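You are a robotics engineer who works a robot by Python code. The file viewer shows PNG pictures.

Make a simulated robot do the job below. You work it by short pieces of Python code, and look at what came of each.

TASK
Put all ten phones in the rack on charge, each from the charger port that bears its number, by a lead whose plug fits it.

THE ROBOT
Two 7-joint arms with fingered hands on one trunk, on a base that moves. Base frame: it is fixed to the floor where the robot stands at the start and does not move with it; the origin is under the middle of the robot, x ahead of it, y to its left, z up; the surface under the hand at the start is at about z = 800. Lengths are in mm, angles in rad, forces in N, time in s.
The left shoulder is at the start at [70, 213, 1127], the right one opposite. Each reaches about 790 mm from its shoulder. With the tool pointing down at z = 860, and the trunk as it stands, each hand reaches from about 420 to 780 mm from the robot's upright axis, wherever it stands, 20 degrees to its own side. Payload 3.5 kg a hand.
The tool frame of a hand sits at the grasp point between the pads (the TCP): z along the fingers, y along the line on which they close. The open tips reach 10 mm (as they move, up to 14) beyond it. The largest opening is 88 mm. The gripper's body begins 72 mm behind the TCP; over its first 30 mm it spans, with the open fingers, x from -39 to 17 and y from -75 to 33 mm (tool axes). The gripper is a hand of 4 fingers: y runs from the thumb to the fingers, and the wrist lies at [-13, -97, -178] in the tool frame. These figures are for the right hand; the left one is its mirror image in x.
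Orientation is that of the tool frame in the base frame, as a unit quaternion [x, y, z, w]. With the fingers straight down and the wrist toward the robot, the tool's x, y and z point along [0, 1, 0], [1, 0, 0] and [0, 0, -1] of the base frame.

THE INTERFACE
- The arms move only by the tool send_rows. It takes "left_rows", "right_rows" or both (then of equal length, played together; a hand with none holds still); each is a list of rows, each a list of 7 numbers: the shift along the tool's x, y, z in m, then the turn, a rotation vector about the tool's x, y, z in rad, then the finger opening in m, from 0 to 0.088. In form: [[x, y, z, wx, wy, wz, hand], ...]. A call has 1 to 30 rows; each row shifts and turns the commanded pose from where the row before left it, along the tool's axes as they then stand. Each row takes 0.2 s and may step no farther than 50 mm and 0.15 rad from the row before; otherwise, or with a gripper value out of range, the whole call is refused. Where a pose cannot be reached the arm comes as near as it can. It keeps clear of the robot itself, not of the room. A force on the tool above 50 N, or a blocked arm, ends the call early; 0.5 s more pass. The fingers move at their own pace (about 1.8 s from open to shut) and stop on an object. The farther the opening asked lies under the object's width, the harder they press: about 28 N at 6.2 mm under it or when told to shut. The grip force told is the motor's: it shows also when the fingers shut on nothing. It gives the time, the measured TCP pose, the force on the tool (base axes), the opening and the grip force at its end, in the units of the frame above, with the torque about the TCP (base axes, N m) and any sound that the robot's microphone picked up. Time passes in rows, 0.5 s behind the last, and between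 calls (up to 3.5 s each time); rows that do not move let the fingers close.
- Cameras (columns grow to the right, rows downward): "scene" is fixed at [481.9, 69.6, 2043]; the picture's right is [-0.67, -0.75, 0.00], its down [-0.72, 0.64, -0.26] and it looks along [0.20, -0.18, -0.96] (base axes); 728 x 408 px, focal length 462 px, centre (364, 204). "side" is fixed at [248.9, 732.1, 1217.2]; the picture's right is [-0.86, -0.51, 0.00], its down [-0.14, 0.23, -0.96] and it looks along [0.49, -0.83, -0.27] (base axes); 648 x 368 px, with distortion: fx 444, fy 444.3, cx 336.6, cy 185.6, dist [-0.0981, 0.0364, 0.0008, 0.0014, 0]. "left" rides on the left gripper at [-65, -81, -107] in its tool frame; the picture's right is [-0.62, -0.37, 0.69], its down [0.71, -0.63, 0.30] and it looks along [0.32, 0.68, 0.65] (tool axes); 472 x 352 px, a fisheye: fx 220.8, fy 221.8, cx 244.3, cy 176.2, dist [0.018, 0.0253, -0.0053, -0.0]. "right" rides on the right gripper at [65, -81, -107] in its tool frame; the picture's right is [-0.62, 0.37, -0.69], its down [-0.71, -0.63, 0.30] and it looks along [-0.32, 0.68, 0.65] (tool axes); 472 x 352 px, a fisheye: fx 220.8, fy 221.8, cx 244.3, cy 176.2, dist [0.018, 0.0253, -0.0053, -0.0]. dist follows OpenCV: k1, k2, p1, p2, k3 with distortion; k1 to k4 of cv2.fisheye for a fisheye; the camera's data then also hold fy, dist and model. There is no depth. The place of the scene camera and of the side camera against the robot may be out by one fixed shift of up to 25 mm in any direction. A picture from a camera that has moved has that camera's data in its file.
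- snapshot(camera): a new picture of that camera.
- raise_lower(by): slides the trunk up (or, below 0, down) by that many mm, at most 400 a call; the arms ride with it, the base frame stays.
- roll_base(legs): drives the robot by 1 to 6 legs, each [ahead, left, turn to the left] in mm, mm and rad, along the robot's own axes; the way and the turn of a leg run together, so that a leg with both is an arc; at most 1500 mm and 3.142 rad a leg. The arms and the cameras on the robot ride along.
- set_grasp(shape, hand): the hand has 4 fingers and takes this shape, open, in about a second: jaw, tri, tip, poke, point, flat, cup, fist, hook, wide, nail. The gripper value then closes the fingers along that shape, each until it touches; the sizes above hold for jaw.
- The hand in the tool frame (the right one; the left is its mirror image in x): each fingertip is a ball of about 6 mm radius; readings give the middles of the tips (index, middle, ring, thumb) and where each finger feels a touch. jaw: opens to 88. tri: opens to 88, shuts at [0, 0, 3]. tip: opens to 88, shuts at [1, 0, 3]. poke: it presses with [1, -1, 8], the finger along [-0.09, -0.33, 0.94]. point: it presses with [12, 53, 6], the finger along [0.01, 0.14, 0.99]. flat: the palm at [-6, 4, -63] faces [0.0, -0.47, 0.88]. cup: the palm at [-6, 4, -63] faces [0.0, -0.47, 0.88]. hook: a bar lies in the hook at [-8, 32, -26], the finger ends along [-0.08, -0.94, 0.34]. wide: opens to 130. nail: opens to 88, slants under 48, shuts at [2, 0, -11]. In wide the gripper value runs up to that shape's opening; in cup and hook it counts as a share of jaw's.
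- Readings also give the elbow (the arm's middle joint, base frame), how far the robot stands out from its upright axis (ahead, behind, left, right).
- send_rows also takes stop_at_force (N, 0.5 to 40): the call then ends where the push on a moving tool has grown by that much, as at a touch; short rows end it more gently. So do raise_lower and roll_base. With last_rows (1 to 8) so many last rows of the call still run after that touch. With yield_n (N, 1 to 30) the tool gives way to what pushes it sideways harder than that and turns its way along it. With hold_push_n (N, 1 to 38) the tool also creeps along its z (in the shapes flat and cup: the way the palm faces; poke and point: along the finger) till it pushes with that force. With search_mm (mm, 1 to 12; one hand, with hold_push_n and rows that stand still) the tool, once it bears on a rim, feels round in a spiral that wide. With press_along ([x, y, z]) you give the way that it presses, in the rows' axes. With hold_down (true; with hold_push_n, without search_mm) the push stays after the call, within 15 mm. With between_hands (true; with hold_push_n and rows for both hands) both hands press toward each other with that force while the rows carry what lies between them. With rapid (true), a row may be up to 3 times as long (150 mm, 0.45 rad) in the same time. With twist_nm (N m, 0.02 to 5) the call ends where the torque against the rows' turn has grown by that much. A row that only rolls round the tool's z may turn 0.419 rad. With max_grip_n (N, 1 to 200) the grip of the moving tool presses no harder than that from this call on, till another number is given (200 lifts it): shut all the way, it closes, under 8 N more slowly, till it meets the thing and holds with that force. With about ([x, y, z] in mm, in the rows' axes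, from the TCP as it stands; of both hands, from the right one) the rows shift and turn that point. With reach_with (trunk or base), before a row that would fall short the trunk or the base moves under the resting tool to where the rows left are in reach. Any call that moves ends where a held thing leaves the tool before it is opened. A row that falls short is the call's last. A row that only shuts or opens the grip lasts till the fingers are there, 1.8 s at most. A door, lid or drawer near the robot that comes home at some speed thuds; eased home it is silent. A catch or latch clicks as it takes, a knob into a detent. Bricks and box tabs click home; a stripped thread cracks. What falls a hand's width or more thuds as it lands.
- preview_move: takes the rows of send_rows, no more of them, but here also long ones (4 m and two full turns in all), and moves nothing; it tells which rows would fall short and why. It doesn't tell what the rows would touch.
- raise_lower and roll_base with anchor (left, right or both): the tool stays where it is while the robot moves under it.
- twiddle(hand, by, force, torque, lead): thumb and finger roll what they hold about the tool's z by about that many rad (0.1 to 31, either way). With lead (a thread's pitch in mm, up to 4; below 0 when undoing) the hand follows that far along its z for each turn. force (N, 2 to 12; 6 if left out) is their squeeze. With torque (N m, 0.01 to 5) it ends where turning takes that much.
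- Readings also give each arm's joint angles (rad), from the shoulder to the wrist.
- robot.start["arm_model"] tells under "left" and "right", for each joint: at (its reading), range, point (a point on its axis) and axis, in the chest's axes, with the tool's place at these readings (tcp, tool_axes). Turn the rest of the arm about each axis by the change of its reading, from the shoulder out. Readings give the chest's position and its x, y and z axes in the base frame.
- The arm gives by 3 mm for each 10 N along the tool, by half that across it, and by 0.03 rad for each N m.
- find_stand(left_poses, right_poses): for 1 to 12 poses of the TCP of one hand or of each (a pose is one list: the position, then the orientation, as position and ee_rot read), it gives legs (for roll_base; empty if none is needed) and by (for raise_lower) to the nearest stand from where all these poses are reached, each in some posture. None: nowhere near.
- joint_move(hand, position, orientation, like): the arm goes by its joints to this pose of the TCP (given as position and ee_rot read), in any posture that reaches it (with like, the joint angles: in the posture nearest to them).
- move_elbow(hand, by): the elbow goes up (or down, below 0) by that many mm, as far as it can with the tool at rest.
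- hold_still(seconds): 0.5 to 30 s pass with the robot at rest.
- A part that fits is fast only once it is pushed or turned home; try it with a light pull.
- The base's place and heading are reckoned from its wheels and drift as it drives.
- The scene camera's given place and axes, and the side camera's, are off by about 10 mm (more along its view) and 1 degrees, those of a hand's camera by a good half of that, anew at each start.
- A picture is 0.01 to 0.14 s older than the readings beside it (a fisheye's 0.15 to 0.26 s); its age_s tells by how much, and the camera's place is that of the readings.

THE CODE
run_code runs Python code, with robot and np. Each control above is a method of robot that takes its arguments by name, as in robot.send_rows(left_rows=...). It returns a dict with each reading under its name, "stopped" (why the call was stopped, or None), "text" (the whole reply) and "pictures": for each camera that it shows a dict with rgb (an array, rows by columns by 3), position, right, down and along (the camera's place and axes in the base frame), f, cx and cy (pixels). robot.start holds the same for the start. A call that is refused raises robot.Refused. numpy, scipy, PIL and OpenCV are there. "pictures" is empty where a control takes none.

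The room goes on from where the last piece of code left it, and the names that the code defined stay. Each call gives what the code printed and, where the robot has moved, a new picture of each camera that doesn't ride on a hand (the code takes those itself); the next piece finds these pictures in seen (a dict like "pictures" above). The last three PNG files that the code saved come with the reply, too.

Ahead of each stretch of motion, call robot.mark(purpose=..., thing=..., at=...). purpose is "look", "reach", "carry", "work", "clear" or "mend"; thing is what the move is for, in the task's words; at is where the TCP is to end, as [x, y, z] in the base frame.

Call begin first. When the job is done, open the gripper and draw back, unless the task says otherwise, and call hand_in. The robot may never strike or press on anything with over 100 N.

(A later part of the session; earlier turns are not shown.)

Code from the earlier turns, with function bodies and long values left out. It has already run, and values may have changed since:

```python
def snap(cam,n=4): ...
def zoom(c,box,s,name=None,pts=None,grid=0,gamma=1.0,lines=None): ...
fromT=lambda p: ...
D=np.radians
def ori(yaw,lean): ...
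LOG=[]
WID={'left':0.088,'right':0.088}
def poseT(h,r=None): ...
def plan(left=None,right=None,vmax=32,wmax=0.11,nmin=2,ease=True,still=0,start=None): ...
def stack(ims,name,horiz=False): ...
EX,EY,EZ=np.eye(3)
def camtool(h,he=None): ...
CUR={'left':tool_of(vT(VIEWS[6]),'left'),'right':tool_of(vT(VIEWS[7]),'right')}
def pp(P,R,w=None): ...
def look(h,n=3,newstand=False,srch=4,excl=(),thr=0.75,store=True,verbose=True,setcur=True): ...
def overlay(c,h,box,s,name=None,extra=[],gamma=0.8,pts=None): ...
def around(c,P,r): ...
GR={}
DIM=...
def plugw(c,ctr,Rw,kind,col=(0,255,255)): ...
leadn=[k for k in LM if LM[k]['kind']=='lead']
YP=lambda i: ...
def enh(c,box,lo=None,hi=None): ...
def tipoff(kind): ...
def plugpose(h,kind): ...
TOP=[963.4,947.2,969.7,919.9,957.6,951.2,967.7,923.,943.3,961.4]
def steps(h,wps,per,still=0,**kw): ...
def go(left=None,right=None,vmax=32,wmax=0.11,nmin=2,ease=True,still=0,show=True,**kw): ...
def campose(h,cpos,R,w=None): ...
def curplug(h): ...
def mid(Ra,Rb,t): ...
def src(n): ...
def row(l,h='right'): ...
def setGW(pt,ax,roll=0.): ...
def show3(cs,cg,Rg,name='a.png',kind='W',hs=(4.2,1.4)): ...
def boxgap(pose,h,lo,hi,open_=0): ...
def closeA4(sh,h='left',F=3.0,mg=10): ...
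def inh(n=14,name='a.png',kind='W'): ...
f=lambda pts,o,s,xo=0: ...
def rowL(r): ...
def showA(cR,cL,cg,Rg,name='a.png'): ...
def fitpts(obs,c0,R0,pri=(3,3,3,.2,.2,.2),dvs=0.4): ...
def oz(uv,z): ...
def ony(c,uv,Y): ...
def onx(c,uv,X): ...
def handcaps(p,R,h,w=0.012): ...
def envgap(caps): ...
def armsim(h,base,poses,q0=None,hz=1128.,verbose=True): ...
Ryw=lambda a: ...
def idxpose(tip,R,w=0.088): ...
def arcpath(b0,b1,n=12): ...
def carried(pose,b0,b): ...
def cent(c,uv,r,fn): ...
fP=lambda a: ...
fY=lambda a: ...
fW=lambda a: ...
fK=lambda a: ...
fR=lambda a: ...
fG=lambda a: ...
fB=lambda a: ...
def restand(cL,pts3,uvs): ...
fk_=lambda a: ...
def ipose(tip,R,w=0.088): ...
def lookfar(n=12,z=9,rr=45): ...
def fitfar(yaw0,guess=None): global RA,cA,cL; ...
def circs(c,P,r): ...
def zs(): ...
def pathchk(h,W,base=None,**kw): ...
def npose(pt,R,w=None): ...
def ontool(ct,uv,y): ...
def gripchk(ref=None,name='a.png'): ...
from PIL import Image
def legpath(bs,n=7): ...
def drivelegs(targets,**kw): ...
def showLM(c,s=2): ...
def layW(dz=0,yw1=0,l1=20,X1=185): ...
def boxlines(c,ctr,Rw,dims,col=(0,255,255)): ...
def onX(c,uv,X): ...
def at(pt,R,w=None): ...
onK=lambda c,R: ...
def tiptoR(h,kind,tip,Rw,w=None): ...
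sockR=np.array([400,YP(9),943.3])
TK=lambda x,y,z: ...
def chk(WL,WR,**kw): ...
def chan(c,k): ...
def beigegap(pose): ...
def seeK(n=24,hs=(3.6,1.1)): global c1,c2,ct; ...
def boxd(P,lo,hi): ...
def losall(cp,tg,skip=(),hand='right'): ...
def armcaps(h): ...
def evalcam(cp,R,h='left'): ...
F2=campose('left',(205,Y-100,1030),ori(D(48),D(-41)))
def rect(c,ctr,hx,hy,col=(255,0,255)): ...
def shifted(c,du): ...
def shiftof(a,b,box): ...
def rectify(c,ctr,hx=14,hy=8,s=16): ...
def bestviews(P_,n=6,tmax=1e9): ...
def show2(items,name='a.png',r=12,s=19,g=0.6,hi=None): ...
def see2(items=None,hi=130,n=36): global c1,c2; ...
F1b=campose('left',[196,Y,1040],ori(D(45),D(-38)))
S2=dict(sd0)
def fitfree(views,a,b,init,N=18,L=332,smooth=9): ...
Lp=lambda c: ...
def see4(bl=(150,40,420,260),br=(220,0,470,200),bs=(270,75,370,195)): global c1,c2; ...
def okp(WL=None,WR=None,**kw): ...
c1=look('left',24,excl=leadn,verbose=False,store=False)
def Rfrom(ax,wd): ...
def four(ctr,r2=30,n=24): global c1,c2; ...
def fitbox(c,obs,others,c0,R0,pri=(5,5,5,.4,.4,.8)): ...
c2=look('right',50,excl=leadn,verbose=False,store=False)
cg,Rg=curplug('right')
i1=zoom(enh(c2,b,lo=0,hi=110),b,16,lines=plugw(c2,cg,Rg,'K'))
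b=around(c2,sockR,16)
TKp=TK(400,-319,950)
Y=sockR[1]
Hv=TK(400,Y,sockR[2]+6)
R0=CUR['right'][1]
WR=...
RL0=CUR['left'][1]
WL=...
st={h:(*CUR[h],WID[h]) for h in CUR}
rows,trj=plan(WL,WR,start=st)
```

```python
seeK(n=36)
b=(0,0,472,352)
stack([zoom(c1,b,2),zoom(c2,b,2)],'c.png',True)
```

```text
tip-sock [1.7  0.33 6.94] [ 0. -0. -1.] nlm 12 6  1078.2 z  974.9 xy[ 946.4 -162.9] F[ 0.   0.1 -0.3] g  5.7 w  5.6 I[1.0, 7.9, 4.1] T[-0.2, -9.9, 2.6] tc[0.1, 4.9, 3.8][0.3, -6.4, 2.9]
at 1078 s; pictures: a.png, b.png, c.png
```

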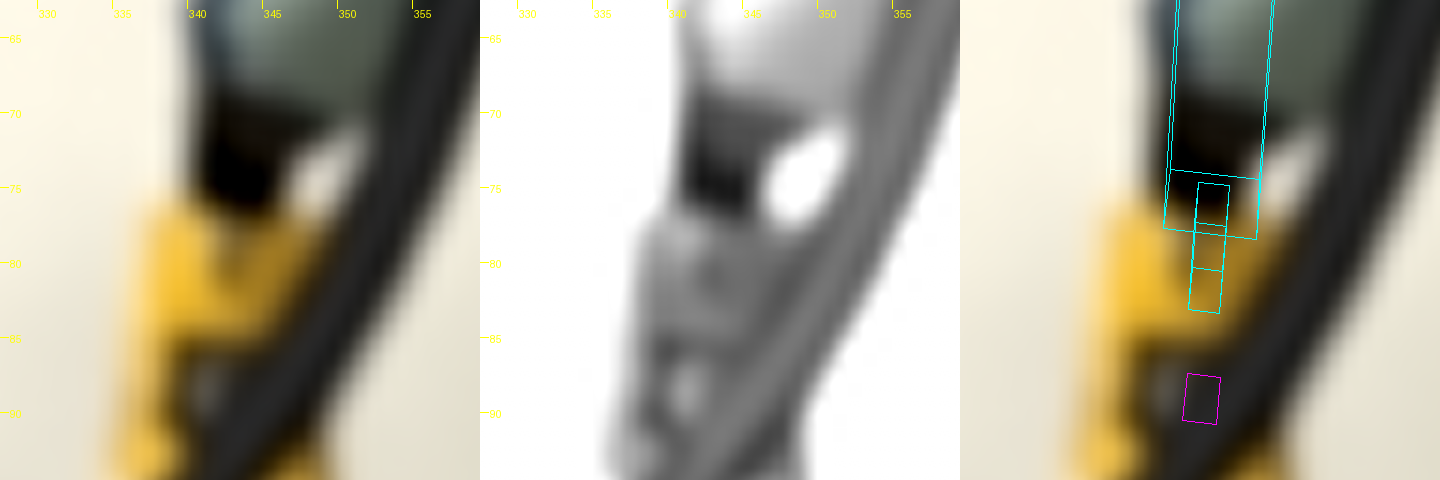

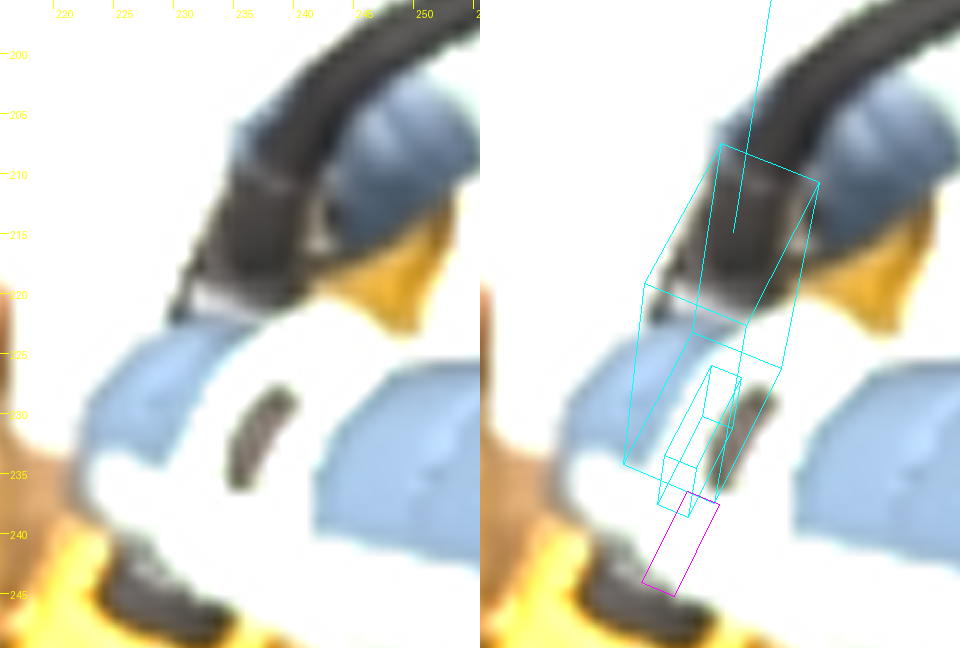

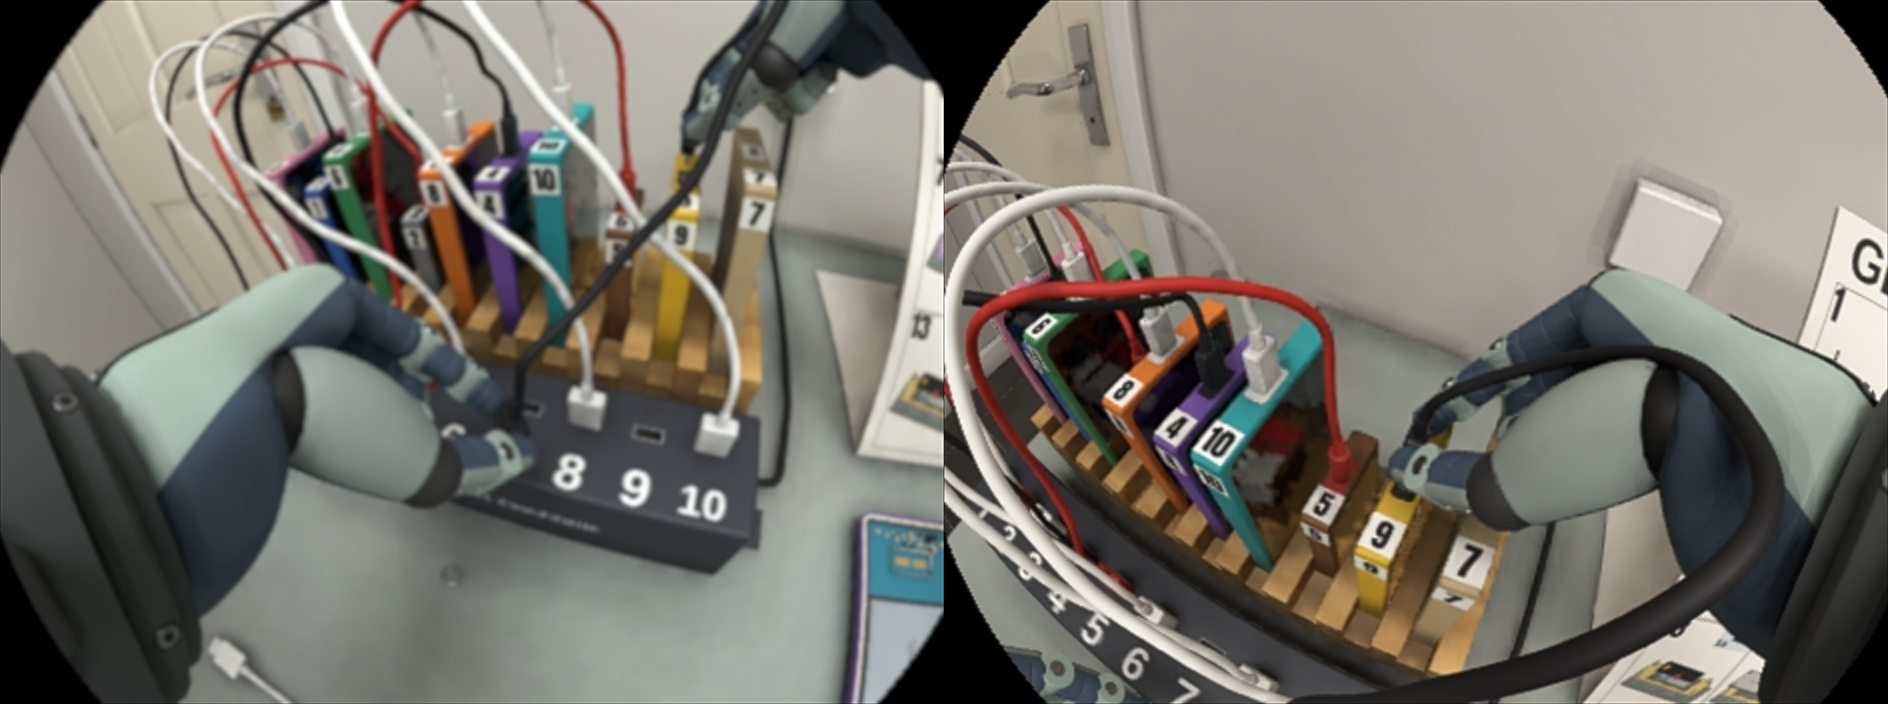

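```python
cF=look('left',60,excl=leadn,verbose=False,store=False)
c2=look('right',40,excl=leadn,verbose=False,store=False)
show2([(cF,(-0.7,0),np.array([0.,0.5,7.5]),(0,0,-1),0),(cF,(-0.7,0),np.array([1.7,0.5,7.5]),(0,0,-1),8)],r=15,s=16,hi=230,g=0.7)
b=(216,200,256,256)
stack([zoom(enh(c2,b),b,14,grid=5,gamma=0.7),zoom(enh(c2,b),b,14,gamma=0.7,lines=plugw(c2,*curplug('right'),'K')+rect(c2,sockR,8.2,4.15)+rect(c2,sockR,31,6.4,(0,255,0)))],'b.png',True)
for cp,ya in (((192,Y+92,1036),32),((200,Y+110,1030),25),((205,Y+125,1040),25),((200,Y+80,1020),30)):
    print(cp,evalcam(cp,ori(D(ya),D(-38))))
```

```text
(192, np.float64(-227.96999999999997), 1036) {'pinch': array([ 272., -198.,  909.]), 'tip': array([ 270., -194.,  887.]), 'gap': 141, 'uv': array([386.,  86.]), 'cords': {4: (12, 5, [304, -163, 949])}, 'err': np.float64(0.0), 'mg': np.float64(0.51), 'los': [11.5, 9.6]}
(200, np.float64(-209.96999999999997), 1030) {'pinch': array([ 283., -190.,  903.]), 'tip': array([ 281., -186.,  881.]), 'gap': 149, 'uv': array([379.,  78.]), 'cords': {4: (-3, 4, [304, -165, 929]), 3: (12, 8, [310, -135, 930]), 5: (14, 3, [307, -200, 904])}, 'err': np.float64(0.0), 'mg': np.float64(0.58), 'los': [11.5, 11.0]}
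(205, np.float64(-194.96999999999997), 1040) {'pinch': array([ 288., -175.,  913.]), 'tip': array([ 286., -171.,  891.]), 'gap': 154, 'uv': array([392.,  89.]), 'cords': {4: (-2, 3, [304, -167, 921]), 2: (5, 8, [310, -122, 946]), 3: (5, 8, [312, -128, 945])}, 'err': np.float64(0.0), 'mg': np.float64(0.6), 'los': [6.3, 7.4]}
(200, np.float64(-239.96999999999997), 1020) {'pinch': array([ 281., -213.,  893.]), 'tip': array([ 279., -209.,  871.]), 'gap': 134, 'uv': array([372.,  71.]), 'cords': {4: (6, 5, [304, -165, 932]), 5: (7, 3, [307, -200, 904])}, 'err': np.float64(0.0), 'mg': np.float64(0.57), 'los': [11.5, 9.6]}
at 1078 s; pictures: a.png, b.png
```

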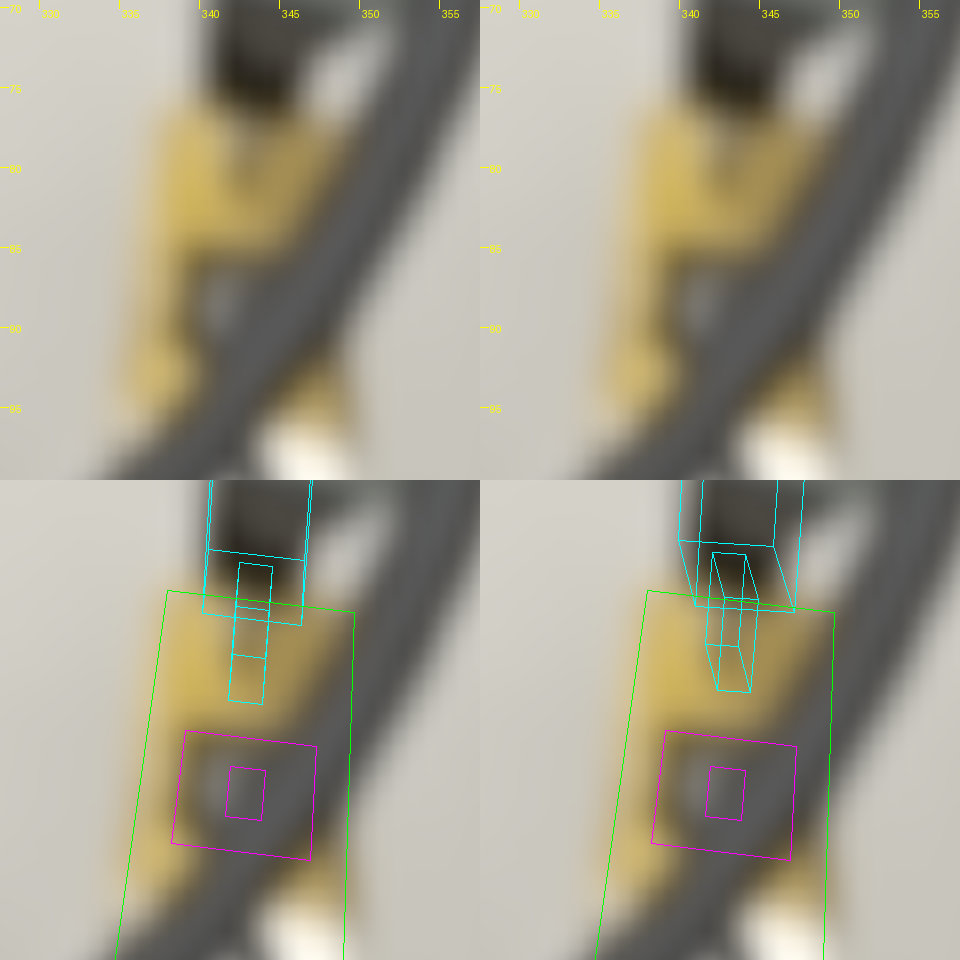

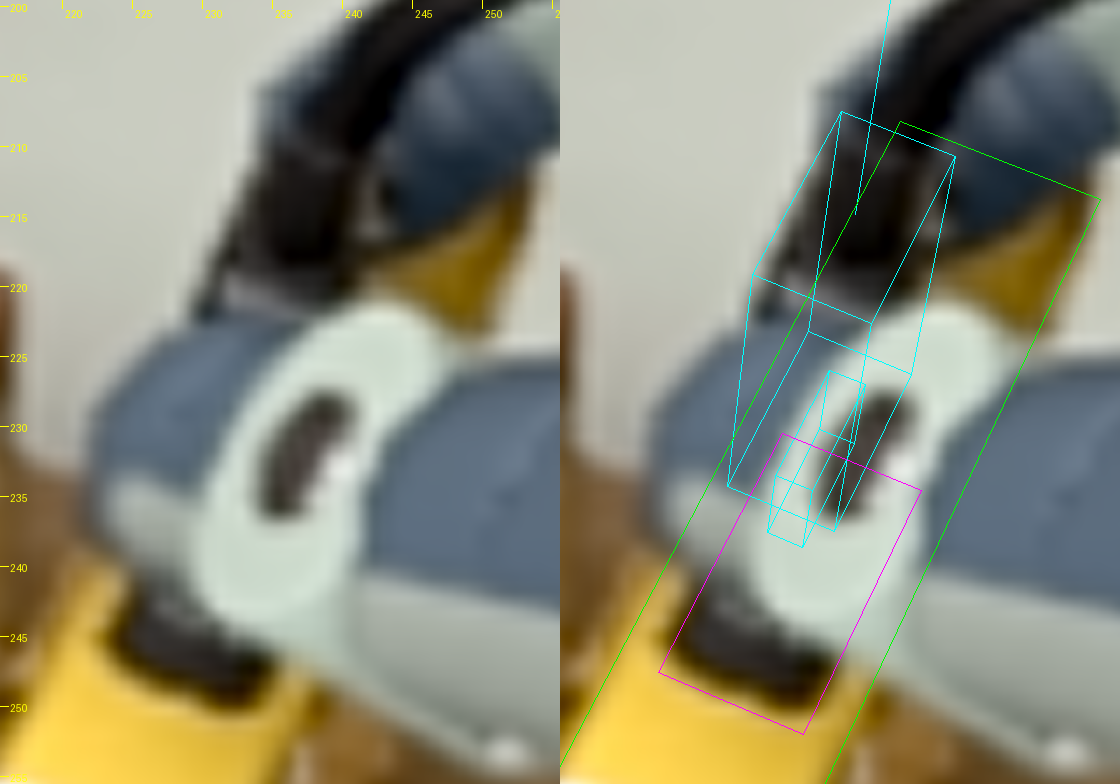

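```python
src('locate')
print(CUR['right'][0],poseT('right')[0],c2['v']['dv'],list(c2['v'].get('M',{})),cF['v']['dv'])
b=(325,40,375,100)
stack([zoom(enh(cF,b),b,13,grid=5,gamma=0.7),overlay(shifted(enh(cF,b),(-0.7,0)),'right',b,13,extra=plugw(shifted(cF,(-0.7,0)),*curplug('right'),'K'),gamma=0.7)],'a.png',True)
L=[]
for j in range(5,11): L+=rect(c2,np.array([400,YP(j),TOP[j-1]]),31,6,(0,255,0))
zoom(c2,(100,140,320,320),7,'b.png',lines=L,gamma=0.8)
```

```text
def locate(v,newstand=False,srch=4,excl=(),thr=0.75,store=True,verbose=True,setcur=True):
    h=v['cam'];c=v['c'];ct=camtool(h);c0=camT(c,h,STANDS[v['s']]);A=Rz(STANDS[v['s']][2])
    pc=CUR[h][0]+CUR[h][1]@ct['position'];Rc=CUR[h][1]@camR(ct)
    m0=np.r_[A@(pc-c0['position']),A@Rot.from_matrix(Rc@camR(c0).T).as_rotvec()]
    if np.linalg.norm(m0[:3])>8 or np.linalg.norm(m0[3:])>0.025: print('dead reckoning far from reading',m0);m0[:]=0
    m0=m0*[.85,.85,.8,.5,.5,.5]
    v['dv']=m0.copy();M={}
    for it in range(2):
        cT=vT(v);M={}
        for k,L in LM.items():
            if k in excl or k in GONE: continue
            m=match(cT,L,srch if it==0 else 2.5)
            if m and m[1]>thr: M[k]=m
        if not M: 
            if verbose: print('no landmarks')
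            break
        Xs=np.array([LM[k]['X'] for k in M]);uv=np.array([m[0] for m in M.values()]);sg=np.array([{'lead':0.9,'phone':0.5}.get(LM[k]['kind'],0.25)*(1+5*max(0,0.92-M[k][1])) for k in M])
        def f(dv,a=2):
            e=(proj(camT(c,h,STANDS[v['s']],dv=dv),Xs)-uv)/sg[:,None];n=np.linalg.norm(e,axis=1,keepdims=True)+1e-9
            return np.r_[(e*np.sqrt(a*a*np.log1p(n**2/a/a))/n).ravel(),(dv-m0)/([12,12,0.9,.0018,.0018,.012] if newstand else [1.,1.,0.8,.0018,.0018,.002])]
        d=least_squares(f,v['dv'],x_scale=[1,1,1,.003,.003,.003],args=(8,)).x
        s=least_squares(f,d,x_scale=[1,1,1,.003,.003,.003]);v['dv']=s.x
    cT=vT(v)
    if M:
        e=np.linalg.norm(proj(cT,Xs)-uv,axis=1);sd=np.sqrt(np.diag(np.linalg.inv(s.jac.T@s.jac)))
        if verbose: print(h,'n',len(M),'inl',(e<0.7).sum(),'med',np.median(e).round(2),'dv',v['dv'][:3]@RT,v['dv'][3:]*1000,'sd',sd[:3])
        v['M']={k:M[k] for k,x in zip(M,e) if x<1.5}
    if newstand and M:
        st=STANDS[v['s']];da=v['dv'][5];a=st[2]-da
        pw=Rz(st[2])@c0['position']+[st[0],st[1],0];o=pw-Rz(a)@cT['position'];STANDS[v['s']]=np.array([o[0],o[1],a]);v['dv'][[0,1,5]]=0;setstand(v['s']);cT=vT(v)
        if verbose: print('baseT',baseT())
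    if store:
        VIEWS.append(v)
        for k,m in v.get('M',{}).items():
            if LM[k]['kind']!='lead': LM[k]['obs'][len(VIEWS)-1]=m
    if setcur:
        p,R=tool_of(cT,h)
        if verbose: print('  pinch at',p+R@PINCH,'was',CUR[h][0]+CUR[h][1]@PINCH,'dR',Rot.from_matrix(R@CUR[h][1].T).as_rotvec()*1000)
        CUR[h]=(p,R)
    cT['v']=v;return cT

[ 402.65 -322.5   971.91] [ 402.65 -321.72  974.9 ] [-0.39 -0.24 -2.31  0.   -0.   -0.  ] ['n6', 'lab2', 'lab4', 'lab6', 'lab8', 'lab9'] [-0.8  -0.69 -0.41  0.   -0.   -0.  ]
at 1078 s; pictures: a.png, b.png
```

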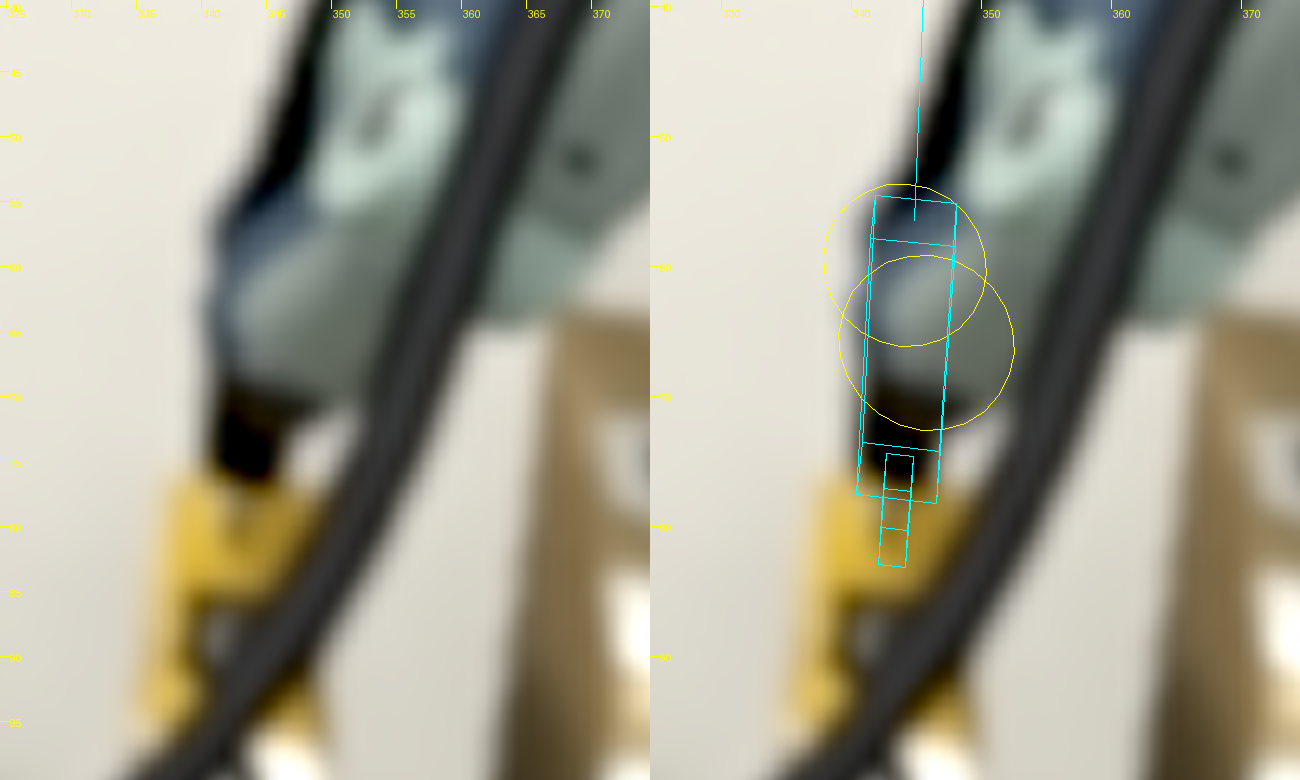

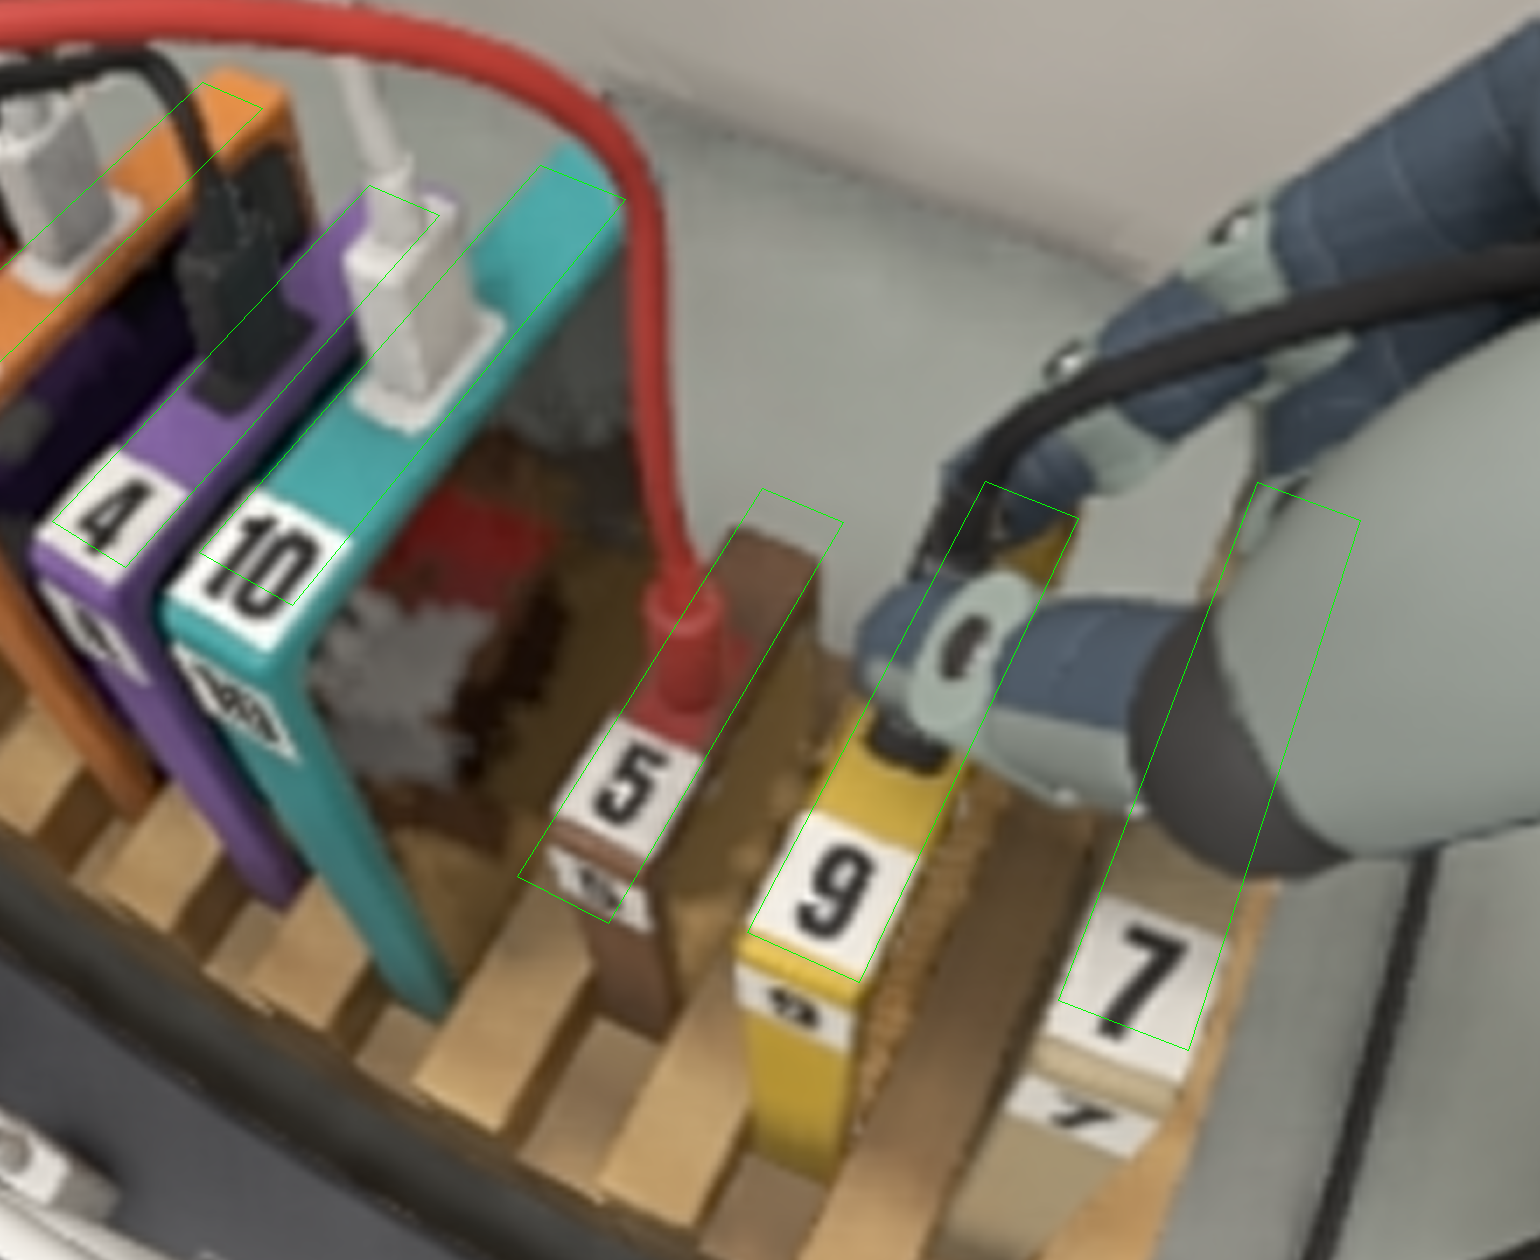

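```python
F1c=campose('left',[196,Y,1038],ori(D(36),D(-38)))
print(evalcam((196,Y,1038),ori(D(36),D(-38))))
p,R=CUR['right']
r=go([F1c],[(p+[-0.1,-0.4,-5.6],R,None)],vmax=6,wmax=0.05,still=3)
print(row(LOG[-1]))
cF=look('left',60,excl=leadn,verbose=False,store=False)
c2=look('right',30,excl=leadn,verbose=False,store=False);print(plugpose('right','K')[0]-sockR)
show2([(cF,(0,0),np.array([0.,0.,2.2]),(0,0,-1),0)],r=13,s=24,hi=230,g=0.7)
Image.open('a.png').transpose(Image.FLIP_TOP_BOTTOM).transpose(Image.FLIP_TOP_BOTTOM).save('a.png')
b=(216,200,256,256)
stack([zoom(enh(c2,b),b,14,grid=5,gamma=0.7),zoom(enh(c2,b),b,14,grid=5,gamma=0.7,lines=plugw(c2,*curplug('right'),'K')+rect(c2,sockR,8.2,4.15)+rect(c2,sockR,31,6.4,(0,255,0)))],'b.png',True)
```

```text
{'pinch': array([ 274., -285.,  911.]), 'tip': array([ 271., -281.,  889.]), 'gap': 95, 'uv': array([311.,  87.]), 'cords': {}, 'err': np.float64(0.0), 'mg': np.float64(0.6), 'los': [14.1, 9.1]}
t 1079.9 stopped: None []
  left T [ 276.3 -281.7  915.8] F [ 0.2  0.1 -0.2] w 7.5 g 5.4 q [2.12 0.2  0.77 1.94 0.77 0.61 0.92]  [[0.0, 7.4, 3.7], -, -, [1.0, -7.9, 3.0]]
  right T [ 402.9 -323.1  969.7] F [ 0.2 -0.  -0.2] w 5.6 g 6.2 q [ 1.81  0.25  1.06  1.08  0.37 -0.16 -0.22]  [[0.0, 4.4, 4.2], -, -, [-0.8, -6.2, 3.0]]
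 1079.9 z  969.7 xy[ 946.  -164.2] F[ 0.2 -0.  -0.2] g  6.2 w  5.6 I[1.0, 7.9, 4.1] T[-0.2, -9.9, 2.6] tc[0.0, 4.4, 4.2][-0.8, -6.2, 3.0]
[ 1.3  -0.8   2.16]
at 1080 s; pictures: scene, side, a.png, b.png
```

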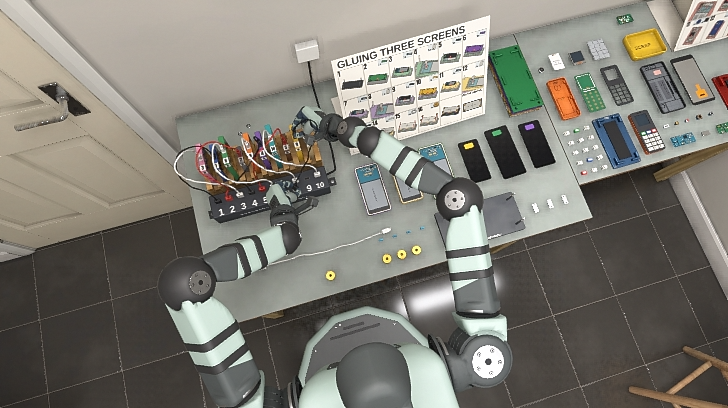

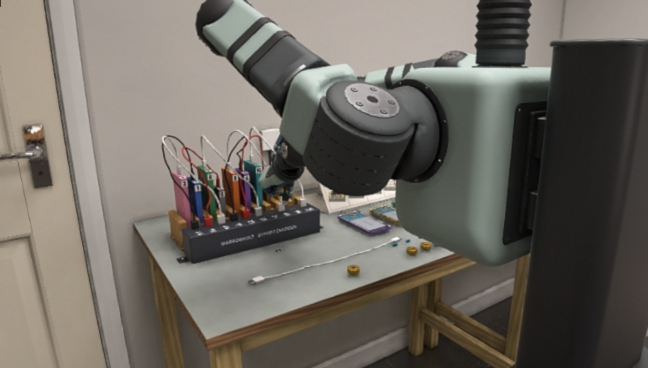

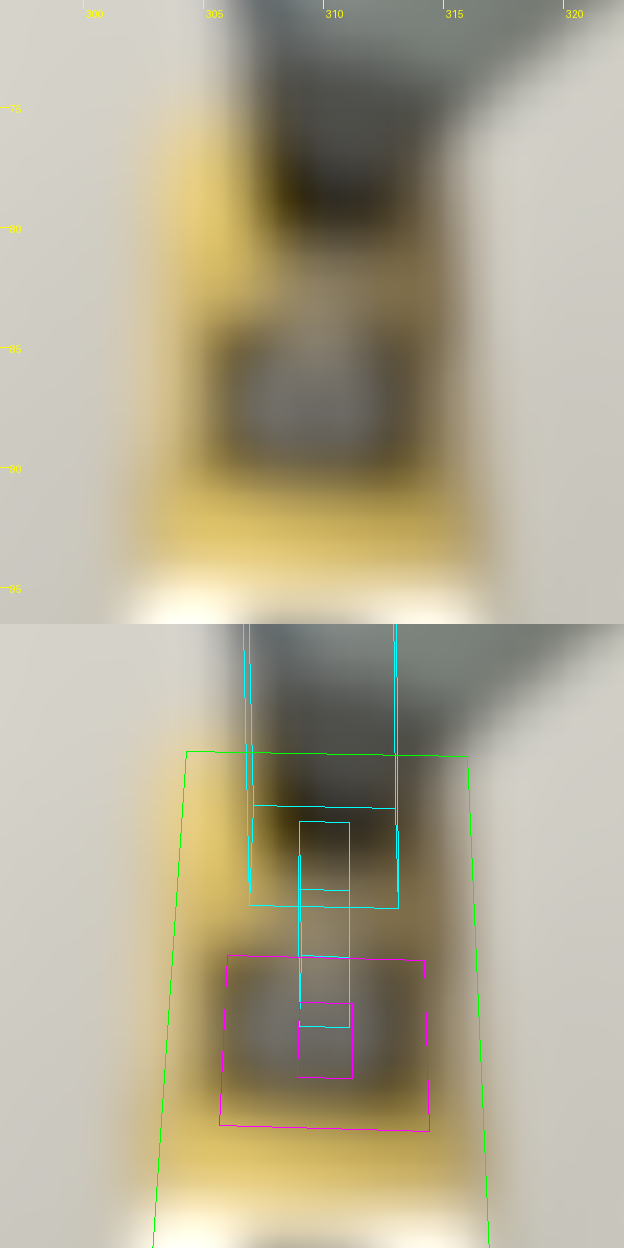

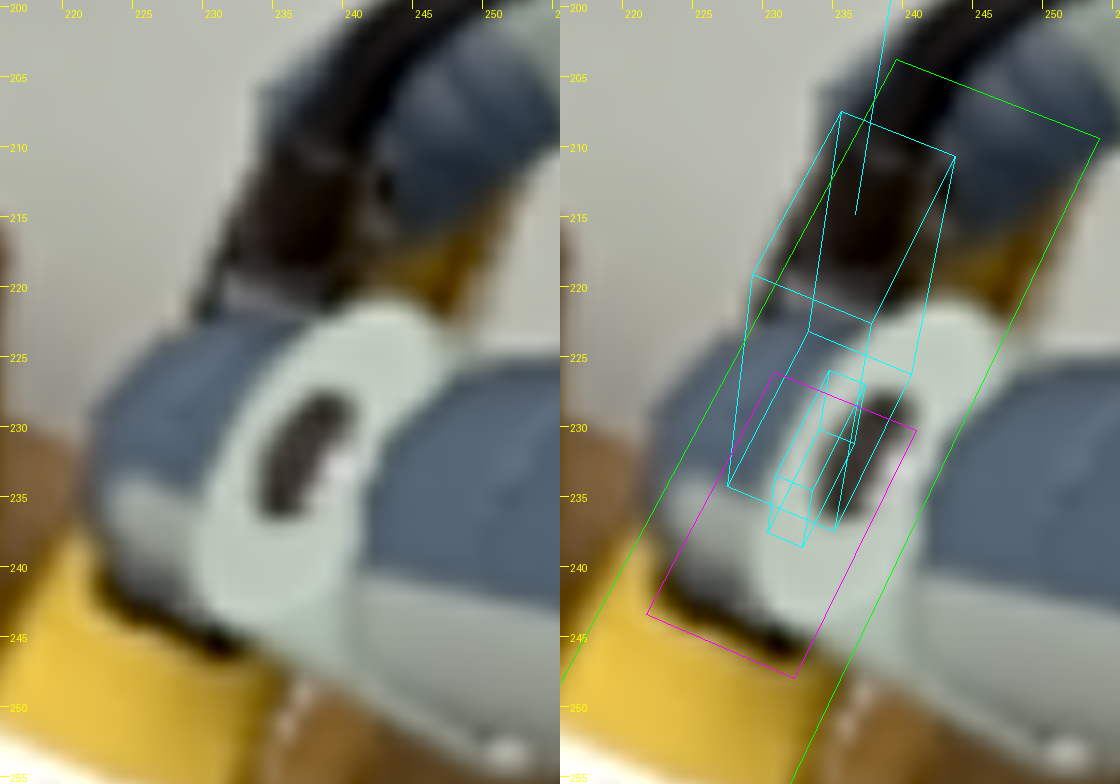

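```python
p,R=CUR['right']
r=steps('right',[(p+[0,0.6,-2.0],R)],[2],still=2)
print(row(LOG[-1]))
def seeF(z,y=0.,du=(-0.5,-0.6),n=60,ax=(0,0,-1)):
    global cF,c2
    cF=look('left',n,excl=leadn,verbose=False,store=False)
    c2=look('right',24,excl=leadn,verbose=False,store=False);print(plugpose('right','K')[0]-sockR)
    c=shifted(cF,du);Rw=Rfrom(ax,EX);cg=sockR+[0,y,z]-Rw[:,2]*tipoff('K');b=around(c,sockR+[0,0,6],14);e=enh(cF,b,lo=0,hi=200)
    L=plugw(c,cg,Rw,'K')+rect(c,sockR,8.2,4.15)+rect(c,sockR,3.6,1.1)+rect(c,sockR,31,6.4,(0,255,0))
    stack([zoom(e,b,21,grid=5,gamma=0.7),zoom(enh(chan(cF,2),b,lo=10,hi=110),b,21,grid=5),zoom(e,b,21,gamma=0.7,lines=L)],'a.png',True)
    b=(216,200,256,256)
    stack([zoom(enh(c2,b),b,11,grid=5,gamma=0.7),zoom(enh(c2,b),b,11,grid=5,gamma=0.7,lines=plugw(c2,*curplug('right'),'K')+rect(c2,sockR,8.2,4.15)+rect(c2,sockR,31,6.4,(0,255,0)))],'b.png',True)
seeF(1.7)
```

```text
t 1080.8 stopped None [] cmd [ 0.   0.6 -2. ] read [-1.07  1.81 -3.2 ] F [-0.11 -0.18  1.16] g 6.3 right_touch: [[1.3, 4.6, 3.1], -, -, [0.1, -6.3, 2.8]]
 1080.8 z  966.5 xy[ 945.9 -162.1] F[-0.1 -0.2  1.2] g  6.3 w  5.6 I[1.0, 7.9, 4.1] T[-0.2, -9.9, 2.6] tc[1.3, 4.6, 3.1][0.1, -6.3, 2.8]
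[ 0.81 -0.43  0.25]
at 1081 s; pictures: scene, side, a.png, b.png
```

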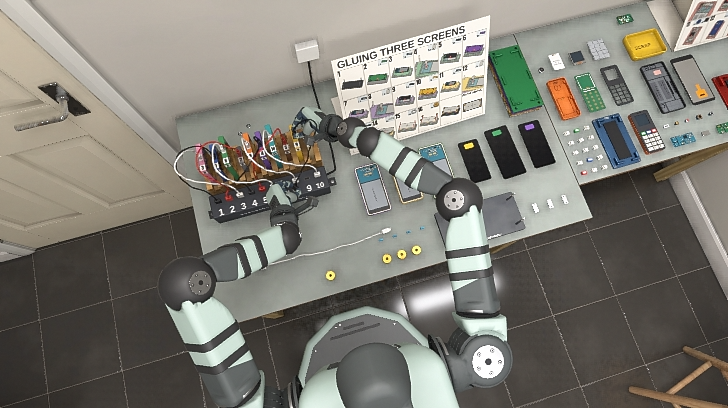

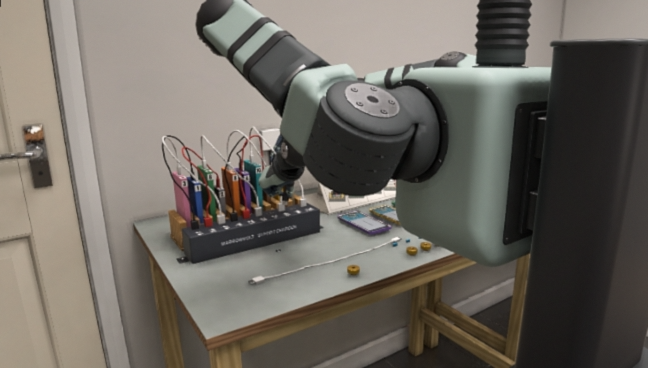

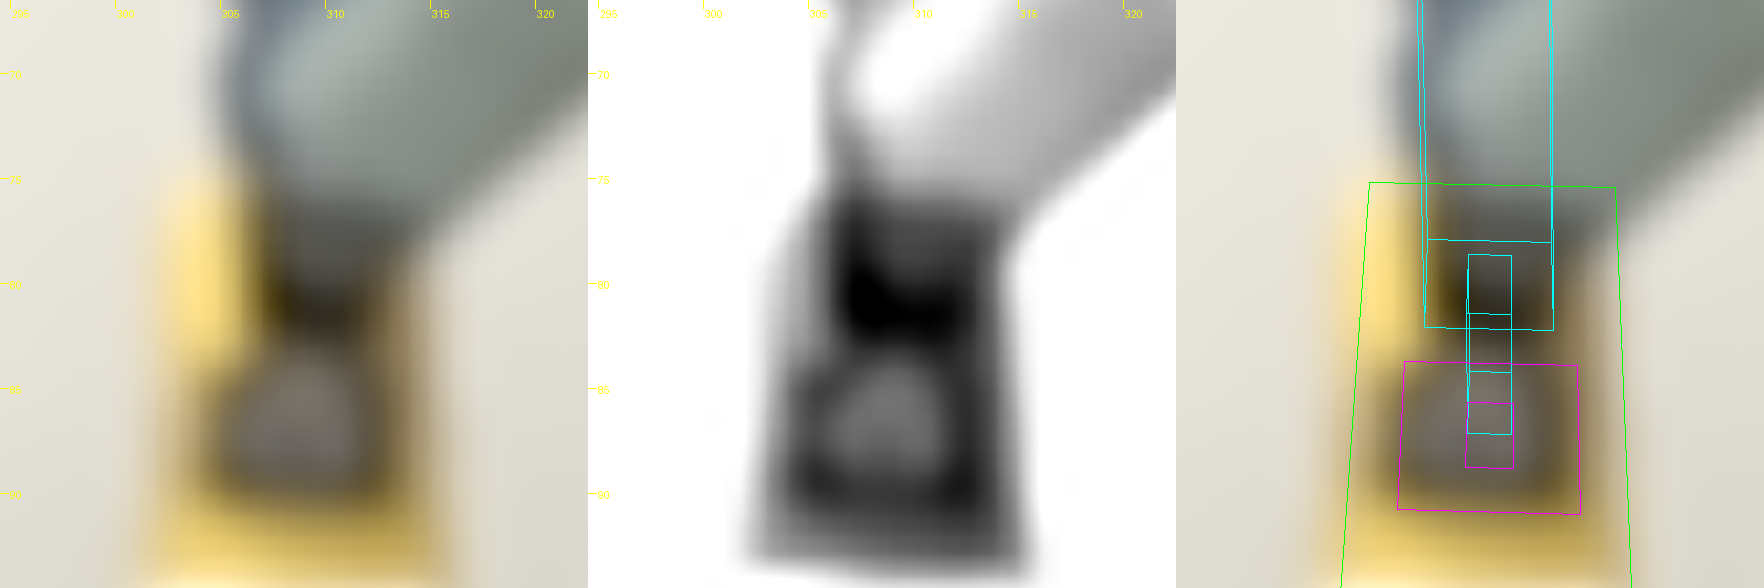

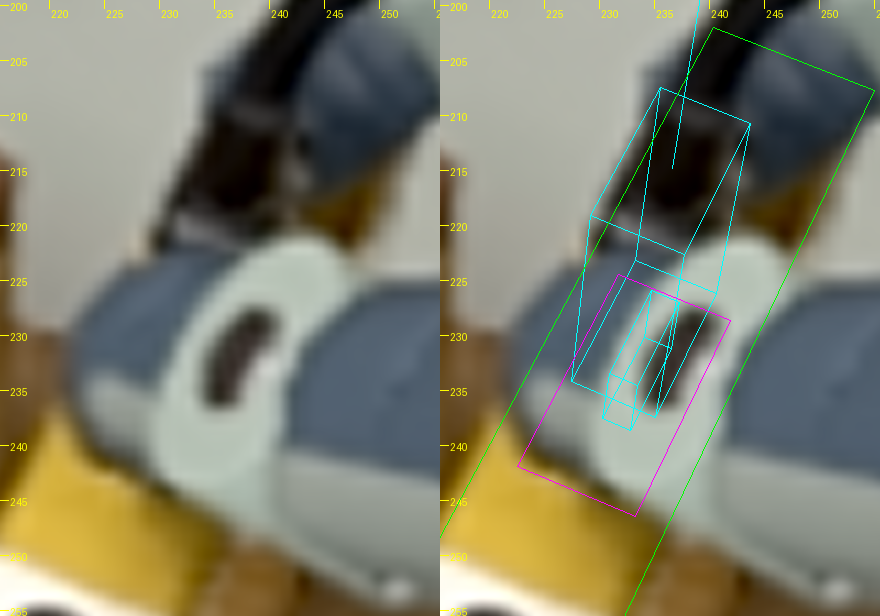

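```python
b=(0,0,472,352)
stack([zoom(cF,b,2,grid=20),zoom(c2,b,2,grid=20)],'c.png',True)
S2['rgb']=snap('side',60)['rgb'];b=around(S2,sockR+[0,0,8],12)
Rw=ori(0,0)
stack([zoom(enh(S2,b),b,24,grid=5,gamma=0.7),zoom(enh(S2,b),b,24,gamma=0.7,lines=plugw(S2,sockR-Rw[:,2]*tipoff('K'),Rw,'K')+rect(S2,sockR,8.2,4.15)+rect(S2,sockR,31,6.4,(0,255,0)))],'b.png',True)
print(S2['position'],DIM['K'],tipoff('K'))
```

```text
[-599.21  157.93 1212.94] ((5.8, 10.2, 19.2), (2, 6.9, 6)) 15.6
at 1081 s; pictures: c.png, b.png
```

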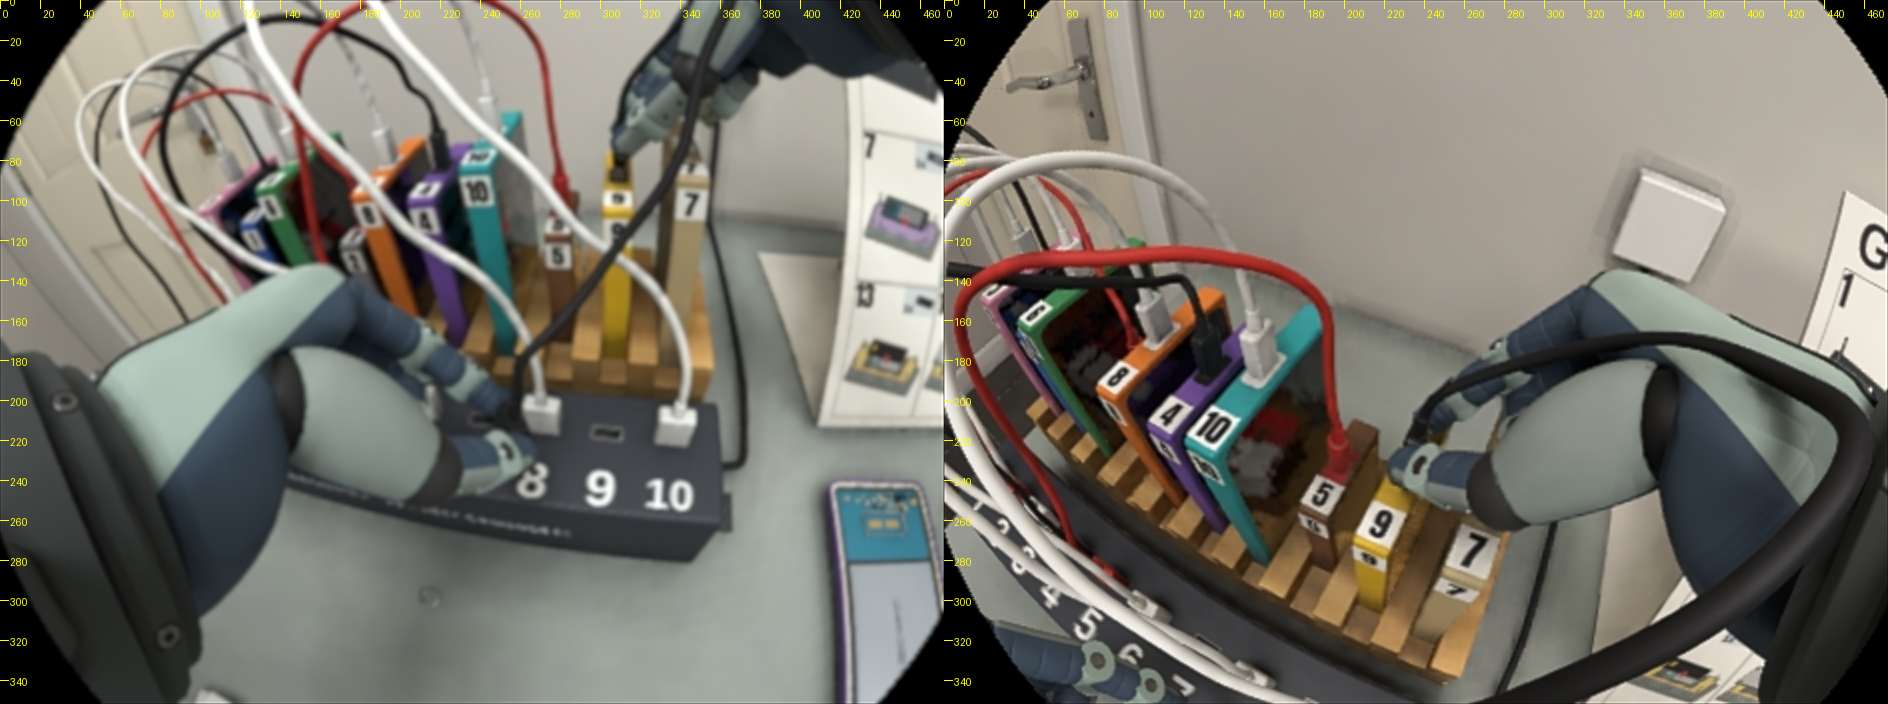

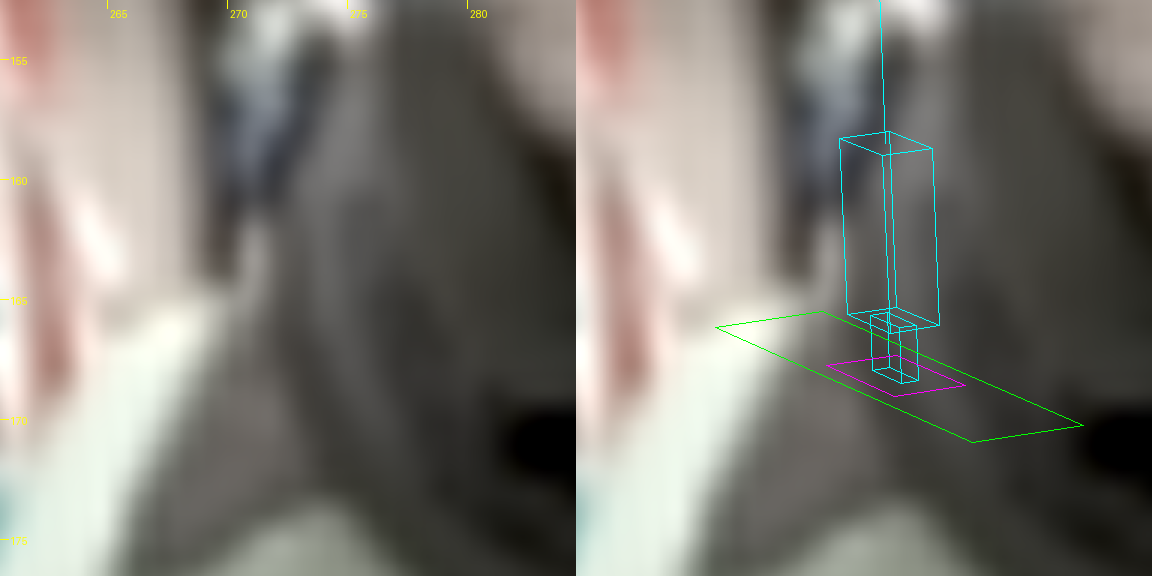

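```python
for cp,ya in (((190,Y+92,1036),20),((190,Y+105,1036),18),((185,Y+115,1038),16),((186,Y+110,1034),22)):
    print(cp,ya,evalcam(cp,ori(D(ya),D(-38))))
```

```text
(190, np.float64(-227.96999999999997), 1036) 20 {'pinch': array([ 274., -216.,  909.]), 'tip': array([ 273., -211.,  887.]), 'gap': 139, 'uv': array([340.,  77.]), 'cords': {4: (8, 8, [304, -164, 941]), 5: (11, 4, [311, -200, 926]), 6: (12, 5, [302, -193, 966])}, 'err': np.float64(0.0), 'mg': np.float64(0.57), 'los': [9.5, 4.5]}
(190, np.float64(-214.96999999999997), 1036) 18 {'pinch': array([ 275., -206.,  909.]), 'tip': array([ 274., -201.,  887.]), 'gap': 148, 'uv': array([343.,  75.]), 'cords': {4: (3, 5, [304, -163, 949]), 5: (14, 4, [311, -200, 926])}, 'err': np.float64(0.0), 'mg': np.float64(0.58), 'los': [9.8, 4.9]}
(185, np.float64(-204.96999999999997), 1038) 16 {'pinch': array([ 270., -198.,  911.]), 'tip': array([ 269., -194.,  889.]), 'gap': 157, 'uv': array([342.,  74.]), 'cords': {4: (4, 5, [304, -163, 952])}, 'err': np.float64(0.0), 'mg': np.float64(0.58), 'los': [9.9, 5.0]}
(186, np.float64(-209.96999999999997), 1034) 22 {'pinch': array([ 270., -195.,  907.]), 'tip': array([ 268., -190.,  885.]), 'gap': 155, 'uv': array([361.,  74.]), 'cords': {4: (8, 5, [304, -163, 949])}, 'err': np.float64(0.0), 'mg': np.float64(0.54), 'los': [10.0, 5.0]}
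at 1081 s; pictures: none, as the robot has not moved
```

```python
cFront=cF
F3=campose('left',[186,Y+108,1034],ori(D(22),D(-38)))
robot.mark(purpose='look',thing='small plug of the black lead at the socket of phone 9',at=fromT(F3[0]).tolist())
r=go([F3],None,vmax=22,still=3)
print(row(LOG[-1]))
cD=look('left',60,excl=leadn,verbose=False,store=False)
show2([(cD,(0,0),np.array([0.,-0.4,0.]),(0,0,-1),0),(cD,(0,0),np.array([2.5,-0.4,0.]),(0.1,0,-1),0)],r=13,s=21,hi=200,g=0.7)
c2=look('right',12,excl=leadn,verbose=False,store=False)
b=(0,0,472,352)
stack([zoom(cD,b,2,grid=20),zoom(c2,b,2,grid=20)],'c.png',True)
```

```text
t 1082.8 stopped: None []
  left T [ 271.8 -194.2  908.8] F [-0.3 -0.1 -0.3] w 7.6 g 5.6 q [2.19 0.62 0.5  2.01 0.18 0.49 0.13]  [[0.1, 8.6, 3.9], -, -, [1.2, -8.2, 3.2]]
 1082.8 z  967.0 xy[ 946.3 -161.1] F[-0.4 -0.3  1.2] g  5.9 w  5.6 I[1.0, 7.9, 4.1] T[-0.2, -9.9, 2.6] tc[0.5, 5.7, 4.5][0.3, -5.9, 2.9]
at 1083 s; pictures: scene, side, a.png, c.png
```

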